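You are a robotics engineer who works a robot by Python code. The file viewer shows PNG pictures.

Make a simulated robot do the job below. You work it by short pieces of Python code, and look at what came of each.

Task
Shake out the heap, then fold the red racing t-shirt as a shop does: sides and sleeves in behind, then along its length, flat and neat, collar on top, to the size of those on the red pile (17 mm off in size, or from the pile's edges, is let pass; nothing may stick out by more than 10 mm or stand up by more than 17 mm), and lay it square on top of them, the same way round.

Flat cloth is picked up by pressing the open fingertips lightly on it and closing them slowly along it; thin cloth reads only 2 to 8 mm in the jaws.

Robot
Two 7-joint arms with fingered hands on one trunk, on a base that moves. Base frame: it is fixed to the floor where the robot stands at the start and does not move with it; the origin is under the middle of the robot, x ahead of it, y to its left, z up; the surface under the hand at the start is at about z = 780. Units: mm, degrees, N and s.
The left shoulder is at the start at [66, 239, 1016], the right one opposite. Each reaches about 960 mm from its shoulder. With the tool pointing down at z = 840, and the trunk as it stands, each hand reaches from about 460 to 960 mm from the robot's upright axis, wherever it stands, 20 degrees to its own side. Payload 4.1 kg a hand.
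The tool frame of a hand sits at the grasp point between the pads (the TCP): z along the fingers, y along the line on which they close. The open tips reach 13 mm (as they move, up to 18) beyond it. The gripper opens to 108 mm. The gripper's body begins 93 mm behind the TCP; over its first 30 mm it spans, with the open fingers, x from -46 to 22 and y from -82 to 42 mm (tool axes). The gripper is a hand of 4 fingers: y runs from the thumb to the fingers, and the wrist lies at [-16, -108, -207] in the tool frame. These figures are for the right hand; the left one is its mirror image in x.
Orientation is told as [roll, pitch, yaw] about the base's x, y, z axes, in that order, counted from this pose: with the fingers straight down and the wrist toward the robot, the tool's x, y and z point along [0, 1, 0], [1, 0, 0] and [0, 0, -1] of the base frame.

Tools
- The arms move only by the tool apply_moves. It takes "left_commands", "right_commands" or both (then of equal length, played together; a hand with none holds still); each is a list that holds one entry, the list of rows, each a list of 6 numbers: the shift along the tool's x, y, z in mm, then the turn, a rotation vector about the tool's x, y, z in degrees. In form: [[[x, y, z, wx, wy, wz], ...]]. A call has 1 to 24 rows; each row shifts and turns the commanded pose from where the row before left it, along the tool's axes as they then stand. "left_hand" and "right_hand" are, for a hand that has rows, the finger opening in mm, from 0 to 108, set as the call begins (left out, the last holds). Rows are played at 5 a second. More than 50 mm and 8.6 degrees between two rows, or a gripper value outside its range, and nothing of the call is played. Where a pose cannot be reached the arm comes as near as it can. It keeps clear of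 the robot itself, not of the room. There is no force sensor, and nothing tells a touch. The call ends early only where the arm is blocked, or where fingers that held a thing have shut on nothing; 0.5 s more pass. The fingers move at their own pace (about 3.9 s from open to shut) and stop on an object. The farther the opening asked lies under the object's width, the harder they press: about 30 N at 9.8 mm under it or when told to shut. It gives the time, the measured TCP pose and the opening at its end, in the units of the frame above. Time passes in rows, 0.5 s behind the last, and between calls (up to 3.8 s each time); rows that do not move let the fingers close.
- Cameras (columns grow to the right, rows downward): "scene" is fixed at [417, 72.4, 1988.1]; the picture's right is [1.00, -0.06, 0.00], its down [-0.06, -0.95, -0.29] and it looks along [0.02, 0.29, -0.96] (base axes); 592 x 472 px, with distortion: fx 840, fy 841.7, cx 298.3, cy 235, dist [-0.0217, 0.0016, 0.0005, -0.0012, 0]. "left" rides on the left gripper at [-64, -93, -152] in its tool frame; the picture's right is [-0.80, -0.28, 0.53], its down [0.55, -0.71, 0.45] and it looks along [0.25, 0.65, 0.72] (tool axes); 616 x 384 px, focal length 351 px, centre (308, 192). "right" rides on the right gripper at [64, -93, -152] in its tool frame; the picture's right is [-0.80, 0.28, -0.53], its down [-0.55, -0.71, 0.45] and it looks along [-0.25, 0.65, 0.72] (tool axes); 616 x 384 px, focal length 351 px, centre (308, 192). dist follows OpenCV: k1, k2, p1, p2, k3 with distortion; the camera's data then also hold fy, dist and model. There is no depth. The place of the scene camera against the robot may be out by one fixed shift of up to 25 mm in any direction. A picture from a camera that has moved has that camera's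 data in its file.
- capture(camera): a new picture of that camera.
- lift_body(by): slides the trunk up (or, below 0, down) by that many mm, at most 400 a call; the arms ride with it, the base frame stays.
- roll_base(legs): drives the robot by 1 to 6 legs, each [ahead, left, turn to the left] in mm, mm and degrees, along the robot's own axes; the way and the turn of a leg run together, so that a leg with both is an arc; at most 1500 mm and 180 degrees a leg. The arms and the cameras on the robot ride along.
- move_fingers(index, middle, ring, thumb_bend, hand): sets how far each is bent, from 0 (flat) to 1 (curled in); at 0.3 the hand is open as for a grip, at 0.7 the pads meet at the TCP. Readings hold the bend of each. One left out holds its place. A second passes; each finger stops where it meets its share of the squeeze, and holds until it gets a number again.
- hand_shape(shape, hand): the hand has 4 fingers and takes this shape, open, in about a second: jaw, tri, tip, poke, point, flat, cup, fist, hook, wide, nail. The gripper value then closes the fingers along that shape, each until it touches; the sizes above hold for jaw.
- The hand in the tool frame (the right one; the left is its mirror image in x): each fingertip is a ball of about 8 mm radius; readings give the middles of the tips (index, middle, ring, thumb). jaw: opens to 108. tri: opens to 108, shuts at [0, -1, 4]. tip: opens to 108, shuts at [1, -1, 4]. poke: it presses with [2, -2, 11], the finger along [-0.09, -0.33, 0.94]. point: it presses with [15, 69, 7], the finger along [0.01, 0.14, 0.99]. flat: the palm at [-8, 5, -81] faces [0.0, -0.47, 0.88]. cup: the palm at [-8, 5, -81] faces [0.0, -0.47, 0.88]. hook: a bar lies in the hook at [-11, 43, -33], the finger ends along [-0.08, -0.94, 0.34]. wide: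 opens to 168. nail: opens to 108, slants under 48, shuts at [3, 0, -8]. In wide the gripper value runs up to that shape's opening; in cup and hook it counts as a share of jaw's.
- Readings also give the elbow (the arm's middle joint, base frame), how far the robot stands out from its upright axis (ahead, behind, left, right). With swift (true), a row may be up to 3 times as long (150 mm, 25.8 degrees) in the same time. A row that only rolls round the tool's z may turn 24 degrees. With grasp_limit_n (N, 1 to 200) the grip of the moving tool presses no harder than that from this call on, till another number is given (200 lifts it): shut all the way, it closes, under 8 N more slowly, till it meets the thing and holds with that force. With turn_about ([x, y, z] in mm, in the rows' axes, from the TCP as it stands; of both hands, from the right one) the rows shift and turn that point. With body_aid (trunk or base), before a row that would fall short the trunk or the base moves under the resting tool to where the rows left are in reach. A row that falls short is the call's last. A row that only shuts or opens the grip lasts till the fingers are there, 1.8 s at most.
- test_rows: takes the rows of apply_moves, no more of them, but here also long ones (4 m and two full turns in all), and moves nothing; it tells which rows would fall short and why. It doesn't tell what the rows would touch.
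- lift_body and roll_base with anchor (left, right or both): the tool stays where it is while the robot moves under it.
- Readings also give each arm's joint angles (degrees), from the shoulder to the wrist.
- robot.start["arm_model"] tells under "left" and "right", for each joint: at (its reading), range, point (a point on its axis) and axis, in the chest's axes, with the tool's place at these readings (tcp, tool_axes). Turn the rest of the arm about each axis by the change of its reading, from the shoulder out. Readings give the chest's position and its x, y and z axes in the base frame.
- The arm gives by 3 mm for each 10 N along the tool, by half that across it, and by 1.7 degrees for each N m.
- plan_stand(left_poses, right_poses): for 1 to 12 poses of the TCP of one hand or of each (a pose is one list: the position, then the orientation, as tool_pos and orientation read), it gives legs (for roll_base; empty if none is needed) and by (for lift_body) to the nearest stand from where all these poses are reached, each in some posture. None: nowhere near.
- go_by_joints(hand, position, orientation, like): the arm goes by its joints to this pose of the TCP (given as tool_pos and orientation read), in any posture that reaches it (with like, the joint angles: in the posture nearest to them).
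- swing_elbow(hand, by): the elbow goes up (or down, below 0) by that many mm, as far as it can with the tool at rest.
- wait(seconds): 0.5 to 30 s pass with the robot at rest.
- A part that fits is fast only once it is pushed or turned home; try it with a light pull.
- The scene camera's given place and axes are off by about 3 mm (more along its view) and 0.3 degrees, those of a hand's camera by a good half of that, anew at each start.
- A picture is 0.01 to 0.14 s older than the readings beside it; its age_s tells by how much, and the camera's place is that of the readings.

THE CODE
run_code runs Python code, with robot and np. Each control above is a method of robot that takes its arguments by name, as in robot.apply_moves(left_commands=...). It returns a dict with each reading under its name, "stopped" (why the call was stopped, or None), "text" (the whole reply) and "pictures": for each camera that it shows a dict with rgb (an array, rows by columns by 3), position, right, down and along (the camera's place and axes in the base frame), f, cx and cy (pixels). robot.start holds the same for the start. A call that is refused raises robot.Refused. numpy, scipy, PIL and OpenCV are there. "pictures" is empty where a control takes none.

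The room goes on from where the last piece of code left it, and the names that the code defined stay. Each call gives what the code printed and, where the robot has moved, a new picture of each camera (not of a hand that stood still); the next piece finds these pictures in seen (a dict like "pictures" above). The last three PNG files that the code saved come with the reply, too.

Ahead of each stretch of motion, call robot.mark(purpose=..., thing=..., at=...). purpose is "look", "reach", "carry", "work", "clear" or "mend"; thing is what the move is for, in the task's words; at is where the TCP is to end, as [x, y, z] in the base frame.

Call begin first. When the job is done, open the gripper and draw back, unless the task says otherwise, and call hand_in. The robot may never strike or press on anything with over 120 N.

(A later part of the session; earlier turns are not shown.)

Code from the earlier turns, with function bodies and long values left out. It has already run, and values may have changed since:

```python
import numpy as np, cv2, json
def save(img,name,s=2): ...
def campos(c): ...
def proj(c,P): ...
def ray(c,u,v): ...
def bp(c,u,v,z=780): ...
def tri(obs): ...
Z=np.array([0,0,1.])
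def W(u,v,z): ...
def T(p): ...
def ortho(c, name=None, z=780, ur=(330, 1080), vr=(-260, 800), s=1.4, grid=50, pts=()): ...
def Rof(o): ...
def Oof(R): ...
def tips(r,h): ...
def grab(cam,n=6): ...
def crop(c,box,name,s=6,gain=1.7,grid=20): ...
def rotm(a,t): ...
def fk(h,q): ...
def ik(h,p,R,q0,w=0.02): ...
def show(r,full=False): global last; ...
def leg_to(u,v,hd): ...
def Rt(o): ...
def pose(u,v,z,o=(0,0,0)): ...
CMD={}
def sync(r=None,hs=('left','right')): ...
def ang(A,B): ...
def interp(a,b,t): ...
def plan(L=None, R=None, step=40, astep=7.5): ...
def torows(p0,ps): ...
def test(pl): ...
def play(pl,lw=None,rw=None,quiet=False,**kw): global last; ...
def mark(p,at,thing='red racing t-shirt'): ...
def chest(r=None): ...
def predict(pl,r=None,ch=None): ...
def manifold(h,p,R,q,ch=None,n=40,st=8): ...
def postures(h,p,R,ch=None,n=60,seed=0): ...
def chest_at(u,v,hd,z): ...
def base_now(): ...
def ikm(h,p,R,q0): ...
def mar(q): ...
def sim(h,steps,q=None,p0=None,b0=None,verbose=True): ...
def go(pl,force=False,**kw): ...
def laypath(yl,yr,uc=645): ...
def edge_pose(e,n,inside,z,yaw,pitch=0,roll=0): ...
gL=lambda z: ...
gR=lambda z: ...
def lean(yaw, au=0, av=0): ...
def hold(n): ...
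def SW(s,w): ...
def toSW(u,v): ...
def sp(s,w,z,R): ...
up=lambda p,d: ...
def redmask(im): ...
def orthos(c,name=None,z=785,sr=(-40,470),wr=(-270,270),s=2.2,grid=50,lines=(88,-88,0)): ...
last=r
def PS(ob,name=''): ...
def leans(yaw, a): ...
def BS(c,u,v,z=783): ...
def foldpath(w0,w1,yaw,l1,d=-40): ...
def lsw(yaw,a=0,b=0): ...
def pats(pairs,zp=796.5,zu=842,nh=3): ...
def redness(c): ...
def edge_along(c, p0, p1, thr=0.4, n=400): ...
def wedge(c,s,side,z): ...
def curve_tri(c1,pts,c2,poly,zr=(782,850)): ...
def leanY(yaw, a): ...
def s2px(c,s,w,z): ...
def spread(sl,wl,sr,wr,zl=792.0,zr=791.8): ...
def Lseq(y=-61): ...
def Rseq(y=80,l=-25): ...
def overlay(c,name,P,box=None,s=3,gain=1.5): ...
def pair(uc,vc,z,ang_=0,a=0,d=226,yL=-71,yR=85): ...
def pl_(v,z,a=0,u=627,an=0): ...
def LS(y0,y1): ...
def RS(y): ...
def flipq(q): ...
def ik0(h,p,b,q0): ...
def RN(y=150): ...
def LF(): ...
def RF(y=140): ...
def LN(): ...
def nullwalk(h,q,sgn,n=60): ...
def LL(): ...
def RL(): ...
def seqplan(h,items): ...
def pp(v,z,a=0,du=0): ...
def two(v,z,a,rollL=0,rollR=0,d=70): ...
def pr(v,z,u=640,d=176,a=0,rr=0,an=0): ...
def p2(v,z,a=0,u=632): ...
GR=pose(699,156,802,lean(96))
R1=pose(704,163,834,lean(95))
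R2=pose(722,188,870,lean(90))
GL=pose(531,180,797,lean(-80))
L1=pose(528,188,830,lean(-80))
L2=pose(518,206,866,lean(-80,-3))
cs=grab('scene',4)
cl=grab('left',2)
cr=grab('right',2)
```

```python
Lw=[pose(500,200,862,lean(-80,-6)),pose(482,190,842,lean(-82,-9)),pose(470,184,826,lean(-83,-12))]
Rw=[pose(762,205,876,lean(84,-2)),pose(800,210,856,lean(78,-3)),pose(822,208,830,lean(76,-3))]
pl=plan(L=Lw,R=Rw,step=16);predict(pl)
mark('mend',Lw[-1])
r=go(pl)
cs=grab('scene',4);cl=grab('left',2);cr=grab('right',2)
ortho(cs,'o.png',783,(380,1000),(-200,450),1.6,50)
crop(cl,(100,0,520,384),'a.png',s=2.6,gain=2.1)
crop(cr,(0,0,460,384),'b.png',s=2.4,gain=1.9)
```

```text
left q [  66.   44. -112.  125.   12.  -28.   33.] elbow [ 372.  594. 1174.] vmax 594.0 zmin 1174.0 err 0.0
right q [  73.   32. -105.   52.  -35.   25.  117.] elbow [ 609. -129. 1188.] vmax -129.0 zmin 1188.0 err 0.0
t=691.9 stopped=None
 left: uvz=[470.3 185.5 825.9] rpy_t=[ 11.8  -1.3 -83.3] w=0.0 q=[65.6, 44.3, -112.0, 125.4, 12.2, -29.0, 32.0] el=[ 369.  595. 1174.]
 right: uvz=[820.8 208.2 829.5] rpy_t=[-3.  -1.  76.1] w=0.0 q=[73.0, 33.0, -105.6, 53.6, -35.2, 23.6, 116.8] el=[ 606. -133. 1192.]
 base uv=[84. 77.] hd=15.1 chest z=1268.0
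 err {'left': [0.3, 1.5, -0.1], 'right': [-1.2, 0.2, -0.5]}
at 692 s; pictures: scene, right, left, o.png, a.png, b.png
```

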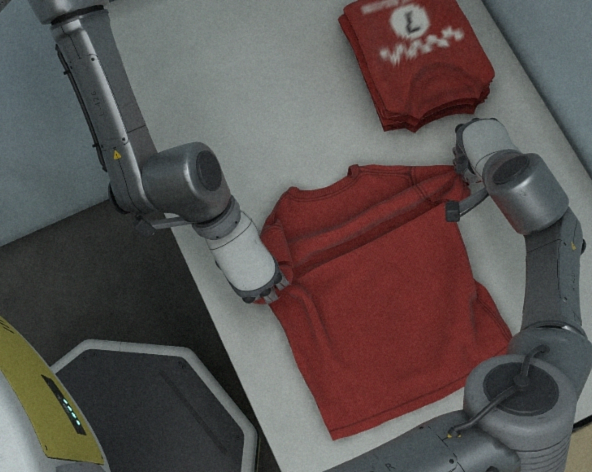

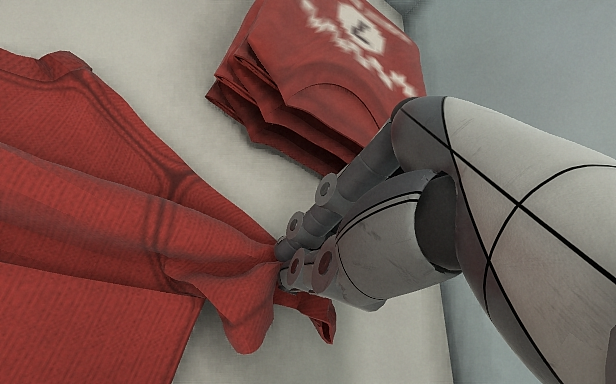

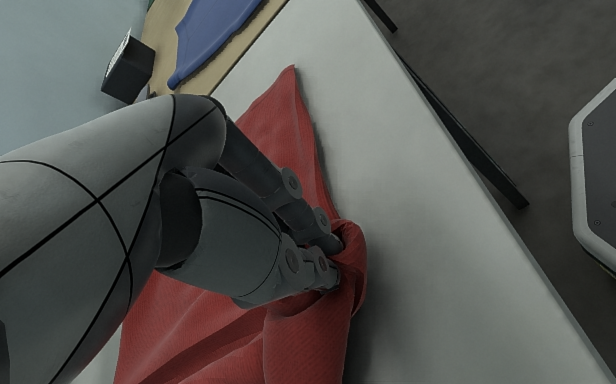

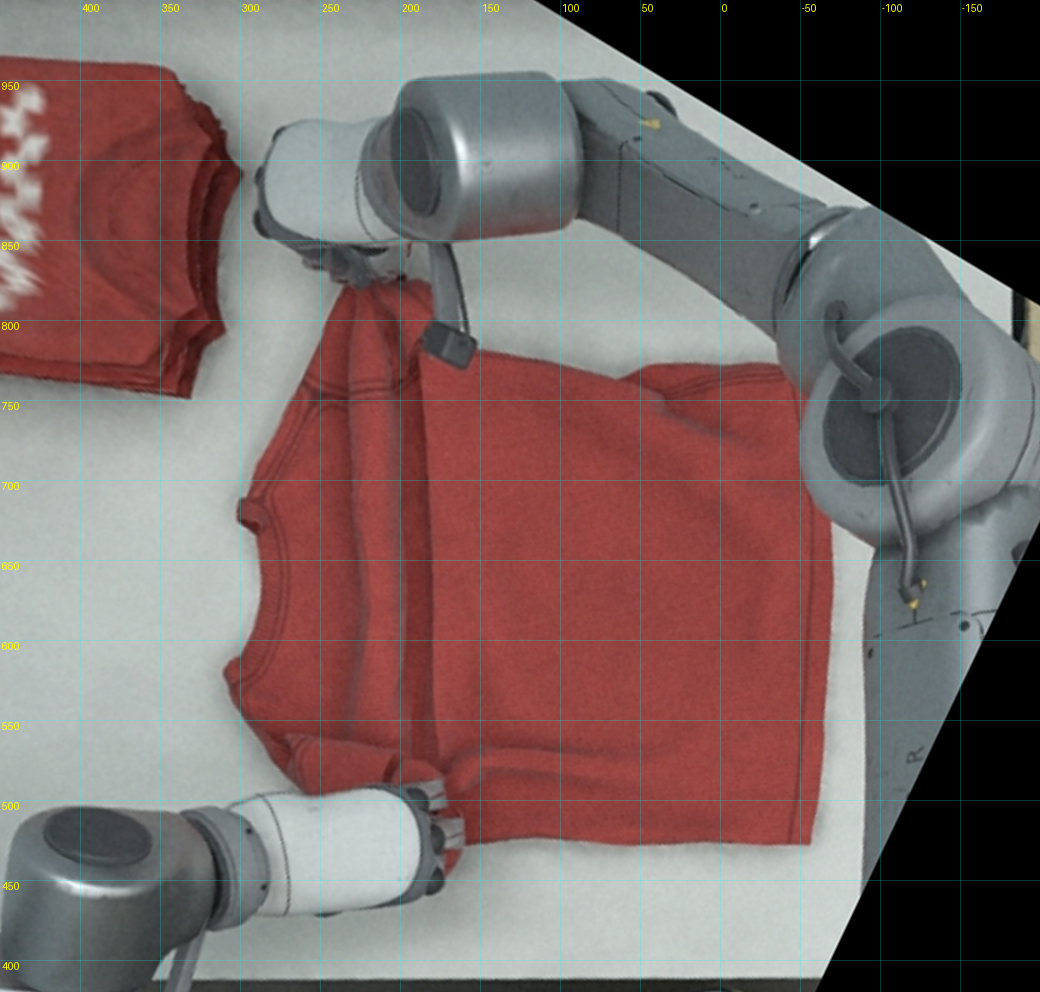

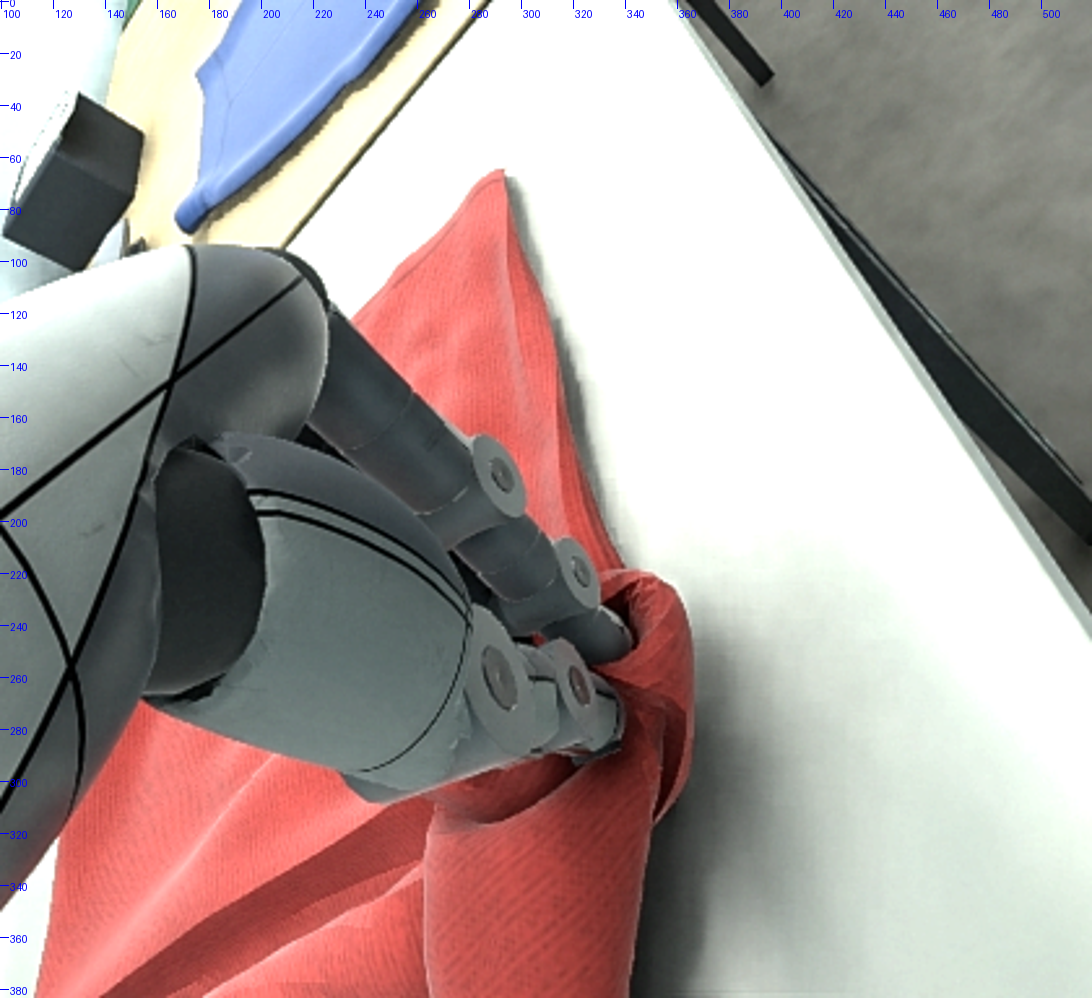

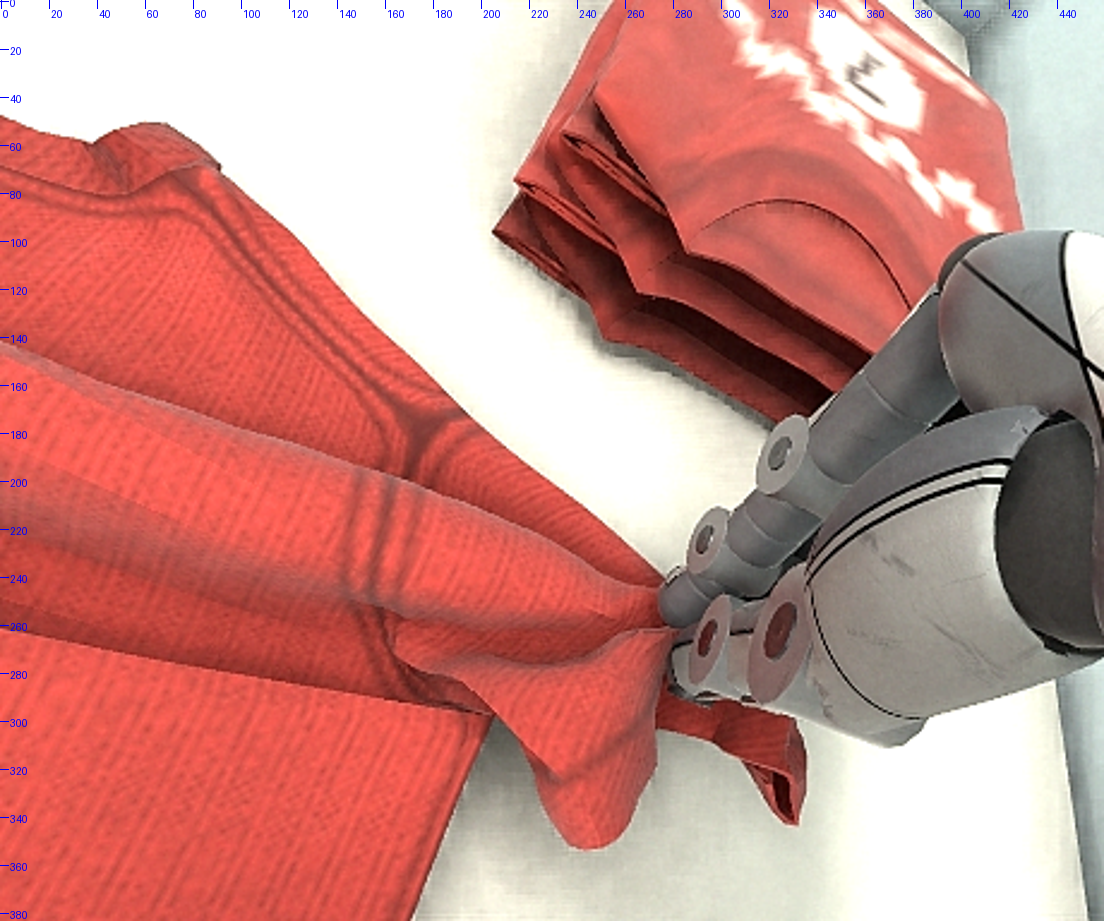

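```python
pl=plan(L=[pose(472,168,806,lean(-83,-10))],R=[pose(821,192,805,lean(76,-3))],step=8)
mark('mend',pl['left'][-1])
go(pl,quiet=True)
Lw=[CMD['left']]*3+[pose(466,170,803,lean(-83,-8)),pose(456,174,801,lean(-83,-5)),pose(444,179,800,lean(-83,-3)),pose(432,184,800,lean(-83,-2)),pose(425,188,812,lean(-82,-2)),pose(428,196,840,lean(-80,-2)),pose(445,215,870,lean(-76,-2))]
Rw=[CMD['right']]*3+[pose(826,192,802,lean(76,-4)),pose(836,191,800,lean(75,-6)),pose(848,189,799,lean(73,-8)),pose(860,187,799,lean(71,-10)),pose(867,187,812,lean(70,-11)),pose(860,192,842,lean(72,-9)),pose(830,205,872,lean(76,-5))]
pl={'left':Lw,'right':Rw};predict(pl)
mark('clear',Lw[-1])
r=go(pl,lw=32,rw=28)
cs=grab('scene',4);cl=grab('left',2);cr=grab('right',2)
ortho(cs,'o.png',783,(380,1000),(-200,450),1.6,50)
crop(cl,(100,0,520,384),'a.png',s=2.6,gain=2.1)
crop(cr,(0,0,460,384),'b.png',s=2.4,gain=1.9)
```

```text
left q [  72.   51. -114.  133.   23.  -27.   37.] elbow [ 362.  619. 1232.] vmax 619.0 zmin 1159.0 err 0.0
right q [  78.   35. -108.   57.  -36.   23.  120.] elbow [ 617. -140. 1225.] vmax -133.0 zmin 1158.0 err 0.0
t=696.8 stopped=None
 left: uvz=[445.9 216.8 870.5] rpy_t=[  1.9  -0.5 -76.2] w=32.8 q=[73.1, 51.4, -114.6, 133.4, 22.3, -27.1, 37.8] el=[ 361.  620. 1235.]
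 right: uvz=[828.6 205.  871.9] rpy_t=[-4.8 -1.4 75.9] w=28.1 q=[78.0, 36.4, -108.1, 58.9, -36.0, 22.1, 120.5] el=[ 613. -143. 1231.]
 base uv=[84. 77.] hd=15.1 chest z=1267.7
 err {'left': [0.9, 1.8, 0.5], 'right': [-1.4, 0.0, -0.1]}
at 697 s; pictures: scene, right, left, o.png, a.png, b.png
```

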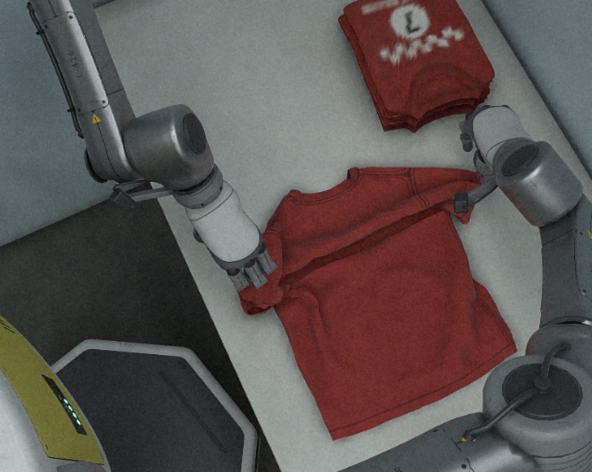

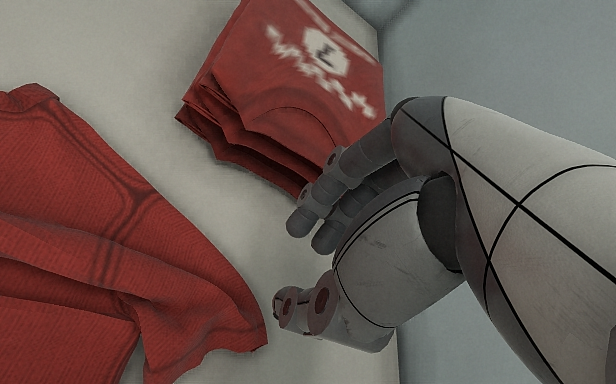

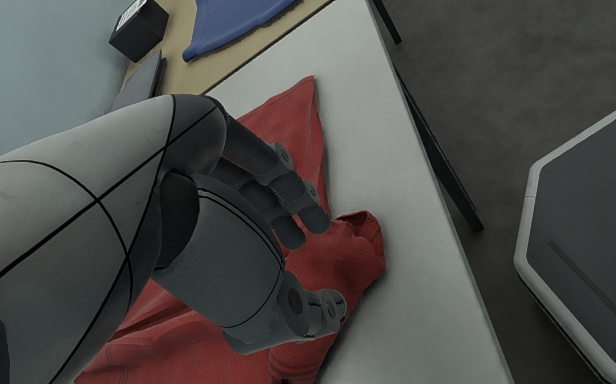

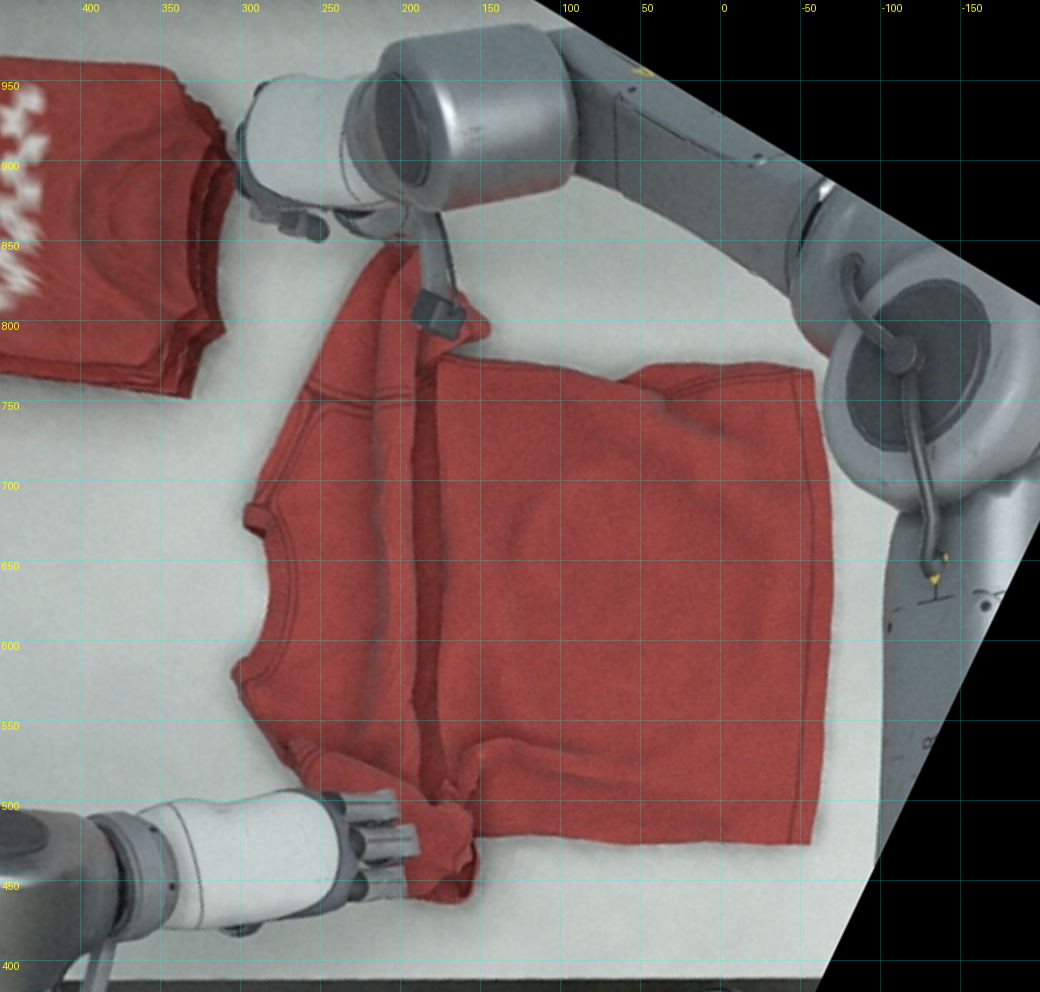

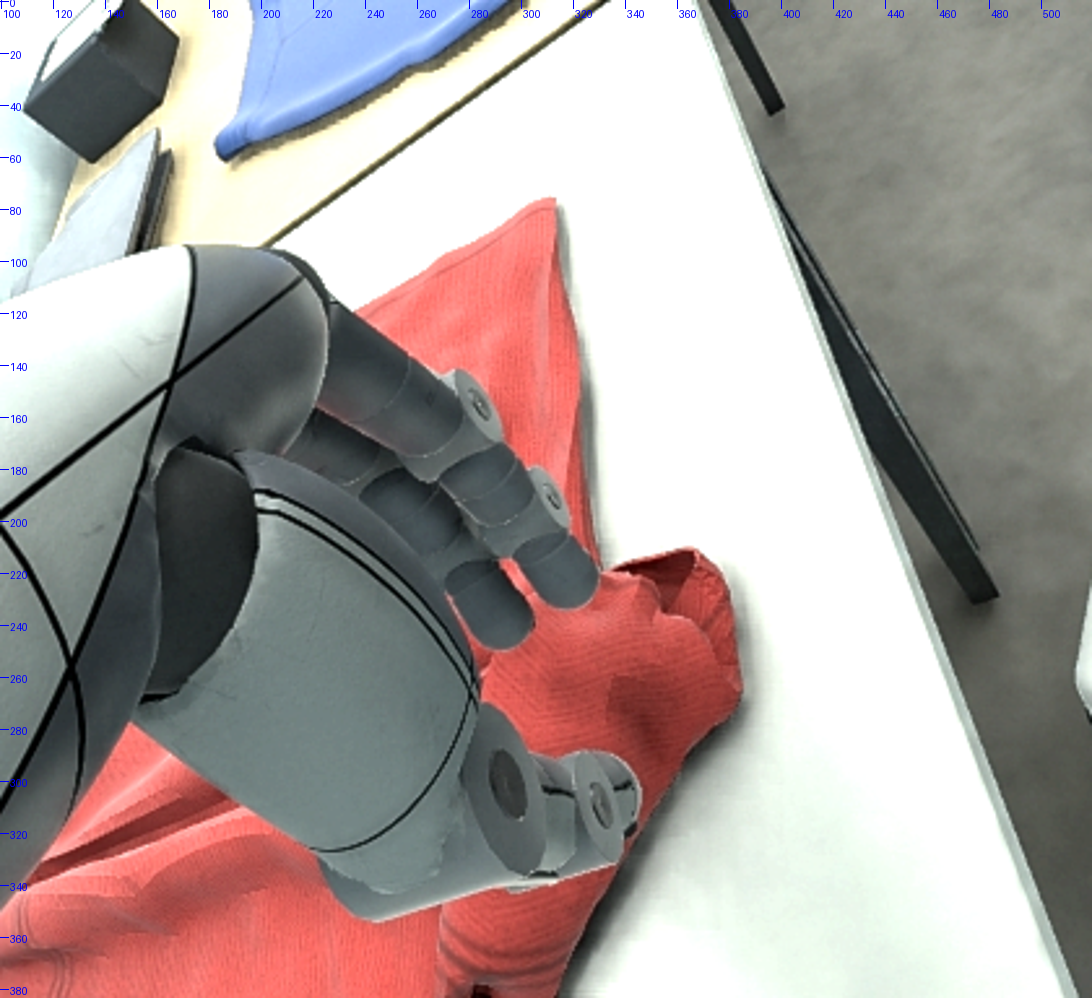

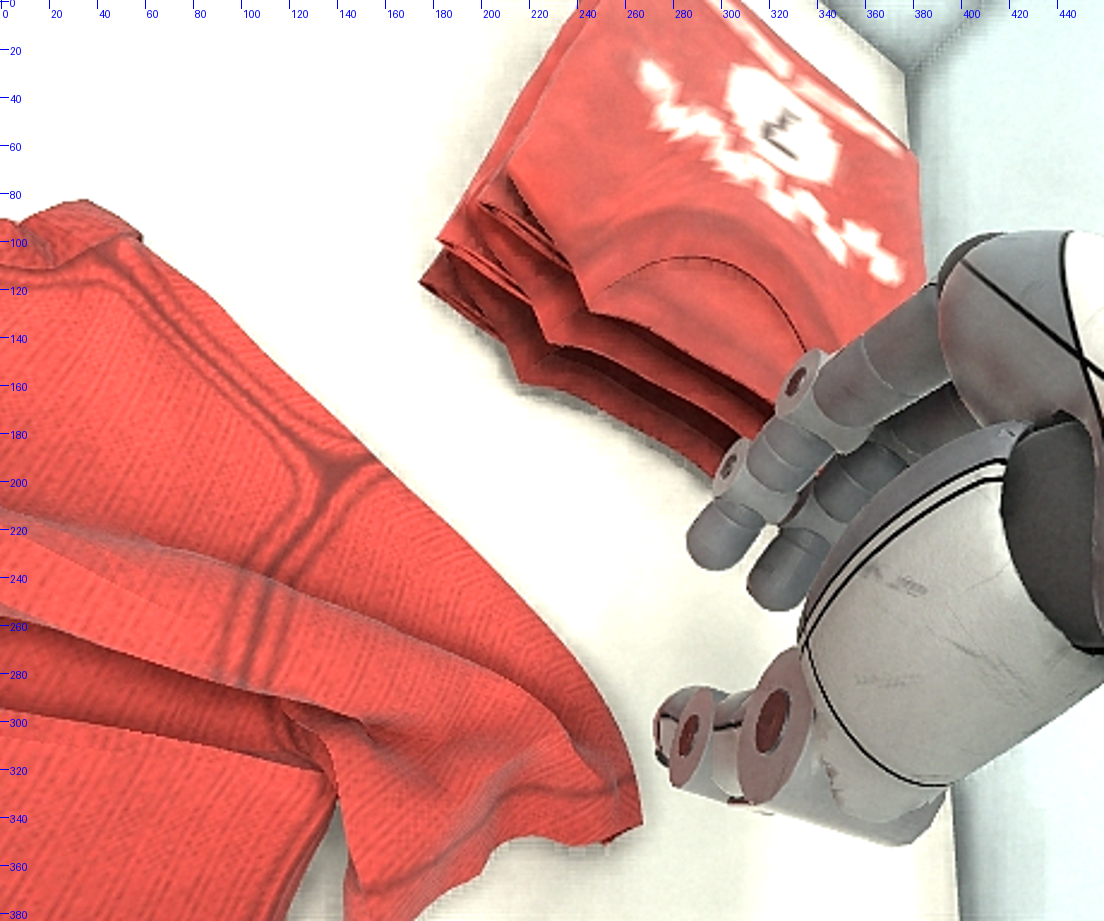

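```python
GL=pose(520,258,793,lean(-72));GR=pose(746,250,792.5,lean(84))
mark('reach',up(GL,55))
pl=plan(L=[pose(490,245,868,lean(-73)),up(GL,60)],R=[pose(780,235,866,lean(80)),up(GR,55)],step=[28,20])
r=go(pl,lw=34,rw=34)
cs=grab('scene',4);cl=grab('left',2);cr=grab('right',2)
overlay(cl,'a.png',tips(last,'left')-Z*62,box=(200,100,520,384),s=3.6,gain=2.1)
overlay(cr,'b.png',tips(last,'right')-Z*58,box=(0,0,420,384),s=2.8,gain=1.9)
crop(cs,(220,150,400,330),'c.png',s=6,gain=1.9)
```

```text
t=699.1 stopped=None
 left: uvz=[520.3 259.4 852.9] rpy_t=[  0.1   0.2 -72.2] w=34.6 q=[79.8, 50.3, -119.1, 120.8, 33.9, -13.9, 33.8] el=[ 377.  608. 1270.]
 right: uvz=[745.7 250.3 848.1] rpy_t=[-0.2  0.  83.8] w=32.8 q=[77.3, 32.8, -107.7, 64.3, -40.2, 23.1, 123.3] el=[ 612. -122. 1219.]
 base uv=[84. 77.] hd=15.1 chest z=1268.7
 err {'left': [0.3, 1.4, -0.1], 'right': [-0.3, 0.3, 0.6]}
at 699 s; pictures: scene, right, left, a.png, b.png, c.png
```

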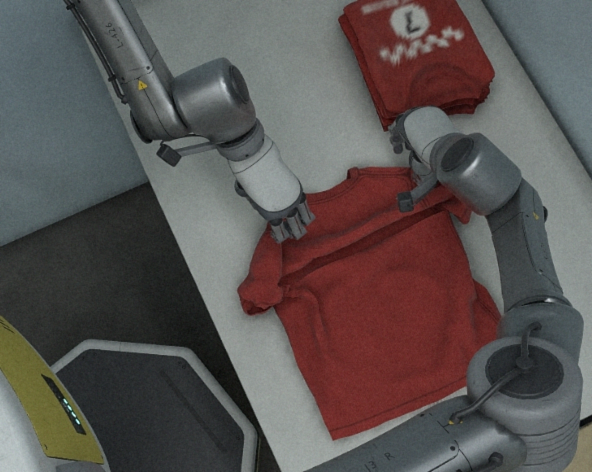

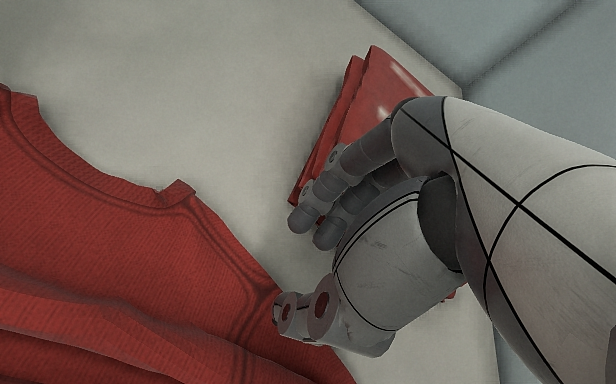

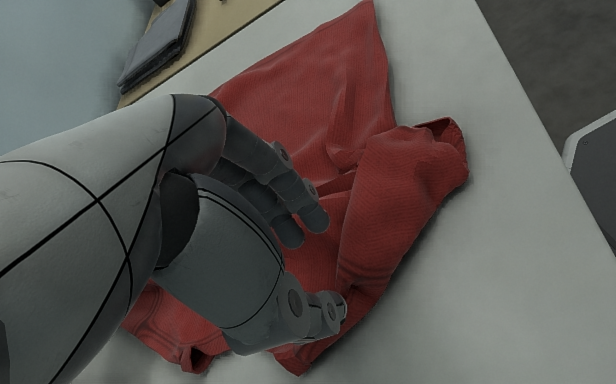

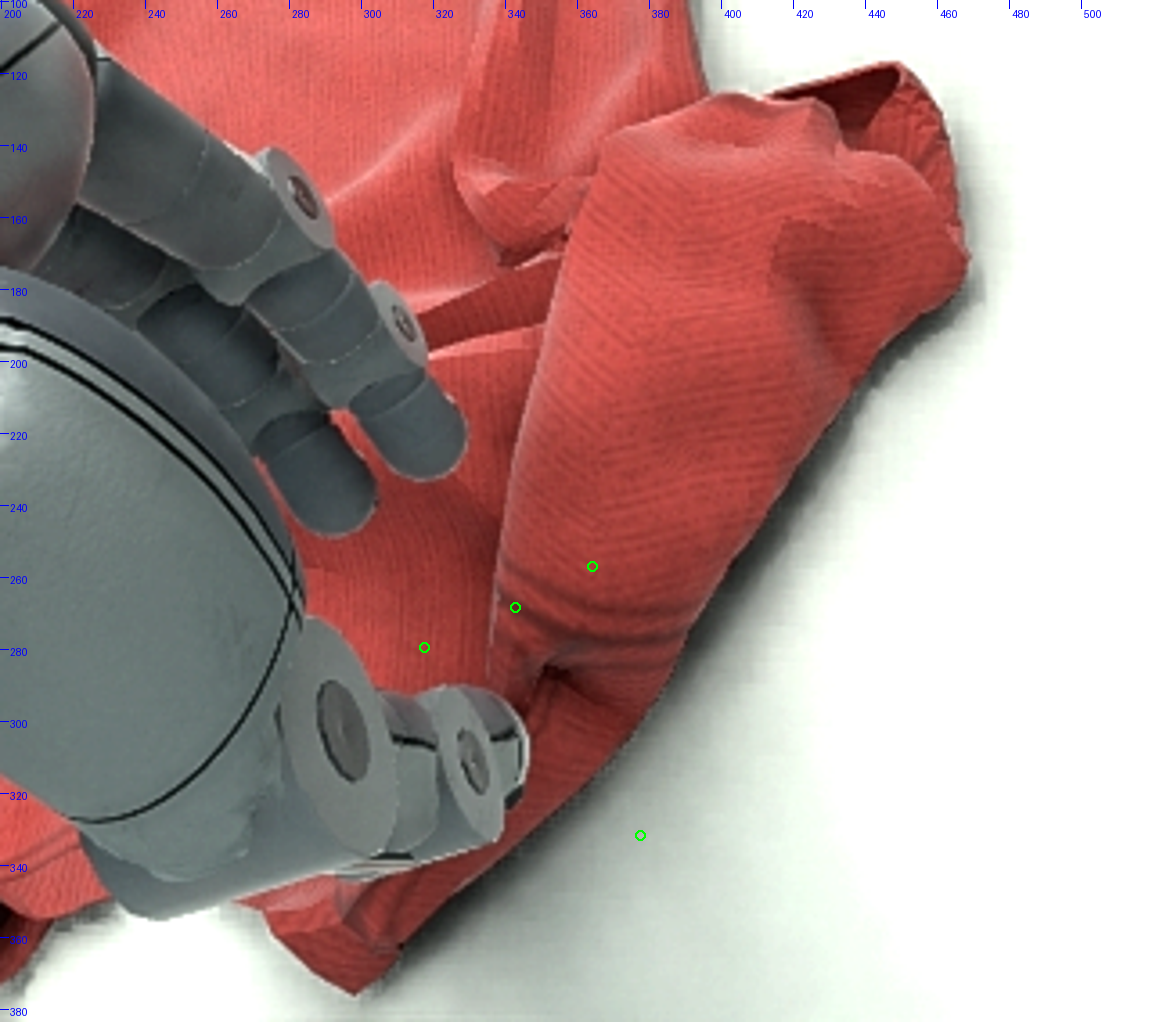

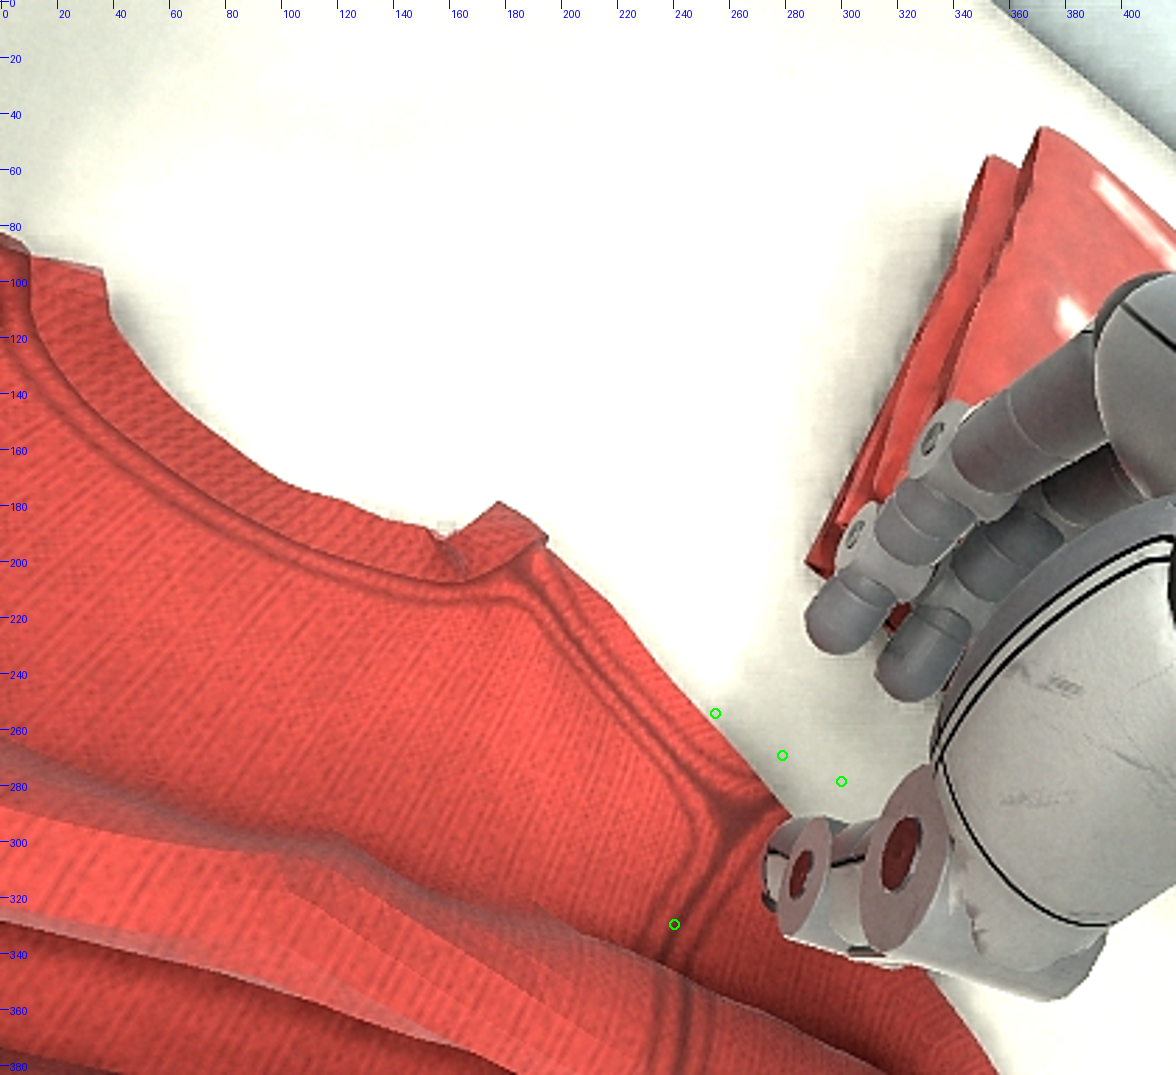

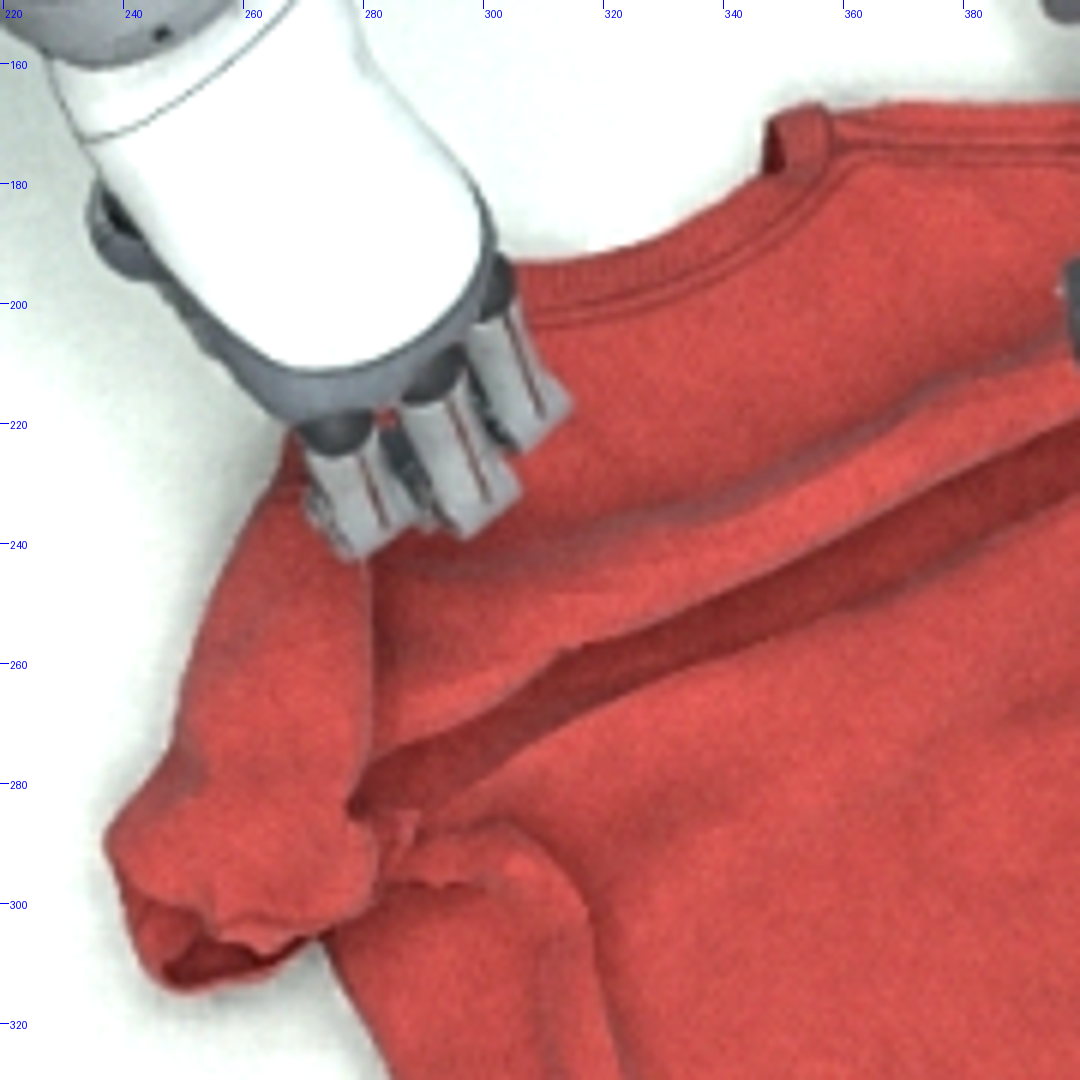

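```python
def epi(c1,p1,c2,zs=(785,795,805,815,825)):
    P=np.array([bp(c1,*p1,z) for z in zs]);q=proj(c2,P)
    for a,b in zip(P,q): print('  ',T(a).round(0),b.round(0))
for p in [(337,262),(341,235),(350,195),(366,140),(352,286),(392,276)]:
    print(p);epi(cl,p,cs)
```

```text
(337, 262)
   [541. 232. 785.] [289. 241.]
   [536. 236. 795.] [285. 238.]
   [531. 241. 805.] [281. 235.]
   [526. 245. 815.] [276. 232.]
   [521. 249. 825.] [271. 229.]
(341, 235)
   [536. 211. 785.] [292. 255.]
   [531. 217. 795.] [288. 251.]
   [526. 222. 805.] [283. 247.]
   [521. 227. 815.] [278. 244.]
   [517. 232. 825.] [274. 240.]
(350, 195)
   [525. 179. 785.] [295. 277.]
   [520. 186. 795.] [290. 272.]
   [516. 193. 805.] [285. 268.]
   [512. 200. 815.] [281. 263.]
   [508. 206. 825.] [276. 258.]
(366, 140)
   [505. 132. 785.] [296. 311.]
   [501. 141. 795.] [291. 305.]
   [498. 150. 805.] [287. 299.]
   [495. 158. 815.] [282. 293.]
   [491. 167. 825.] [277. 287.]
(352, 286)
   [531. 252. 785.] [278. 233.]
   [526. 255. 795.] [274. 230.]
   [522. 259. 805.] [270. 227.]
   [517. 262. 815.] [266. 224.]
   [512. 265. 825.] [262. 222.]
(392, 276)
   [501. 251. 785.] [260. 241.]
   [498. 254. 795.] [257. 238.]
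   [495. 258. 805.] [254. 235.]
   [492. 261. 815.] [250. 232.]
   [489. 265. 825.] [247. 229.]
at 699 s; pictures: none, as the robot has not moved
```

```python
GL=pose(513,238,801.5,lean(-108));GR=pose(745,246,792.5,lean(82))
_=sim('left',[(up(GL,40),None),(GL,None),(pose(500,255,850,lean(-100)),None)])
mark('reach',GL)
go(plan(L=[pose(515,244,848,lean(-100)),up(GL,16),GL],R=[up(GR,44),up(GR,14),GR],step=[12,15,5]),lw=27,rw=36,quiet=True)
play(hold(8),lw=0,rw=0,quiet=True)
Lw=[pose(511,242,826,lean(-106)),pose(504,250,856,lean(-100))];Rw=[pose(744,246,818,lean(82)),pose(742,246,852,lean(83))]
mark('mend',Lw[-1])
r=go(plan(L=Lw,R=Rw,step=[9,12]))
cs=grab('scene',4);cl=grab('left',2);cr=grab('right',2)
crop(cl,(100,50,520,384),'a.png',s=2.8,gain=2.1)
crop(cr,(0,0,420,384),'b.png',s=2.6,gain=1.9)
crop(cs,(220,140,500,340),'c.png',s=4.2,gain=1.9)
```

```text
l [513. 238. 842.] q [  99.   29. -145.  106.   30.   22.   26.] el [ 462.  473. 1344.] vmax 579 marg 2 err 0.0
  l [513. 238. 802.] q [  94.   27. -145.  101.   30.   21.   24.] el [ 466.  472. 1306.] vmax 472 marg 2 err 0.0
  l [500. 255. 850.] q [  97.   37. -142.  112.   31.   14.   26.] el [ 440.  517. 1344.] vmax 517 marg 5 err 0.0
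t=708.1 stopped=None
 left: uvz=[504.2 251.4 856.8] rpy_t=[ 0.000e+00 -1.000e-01 -1.001e+02] w=0.0 q=[98.5, 36.6, -141.8, 114.2, 34.5, 13.1, 23.5] el=[ 443.  515. 1353.]
 right: uvz=[741.4 245.7 852.6] rpy_t=[ 0.   0.  82.7] w=0.0 q=[78.6, 33.9, -109.2, 66.8, -40.2, 21.3, 125.4] el=[ 613. -126. 1229.]
 base uv=[84. 77.] hd=15.1 chest z=1268.6
 err {'left': [0.2, 1.4, 0.8], 'right': [-0.6, -0.3, 0.6]}
at 709 s; pictures: scene, right, left, a.png, b.png, c.png
```

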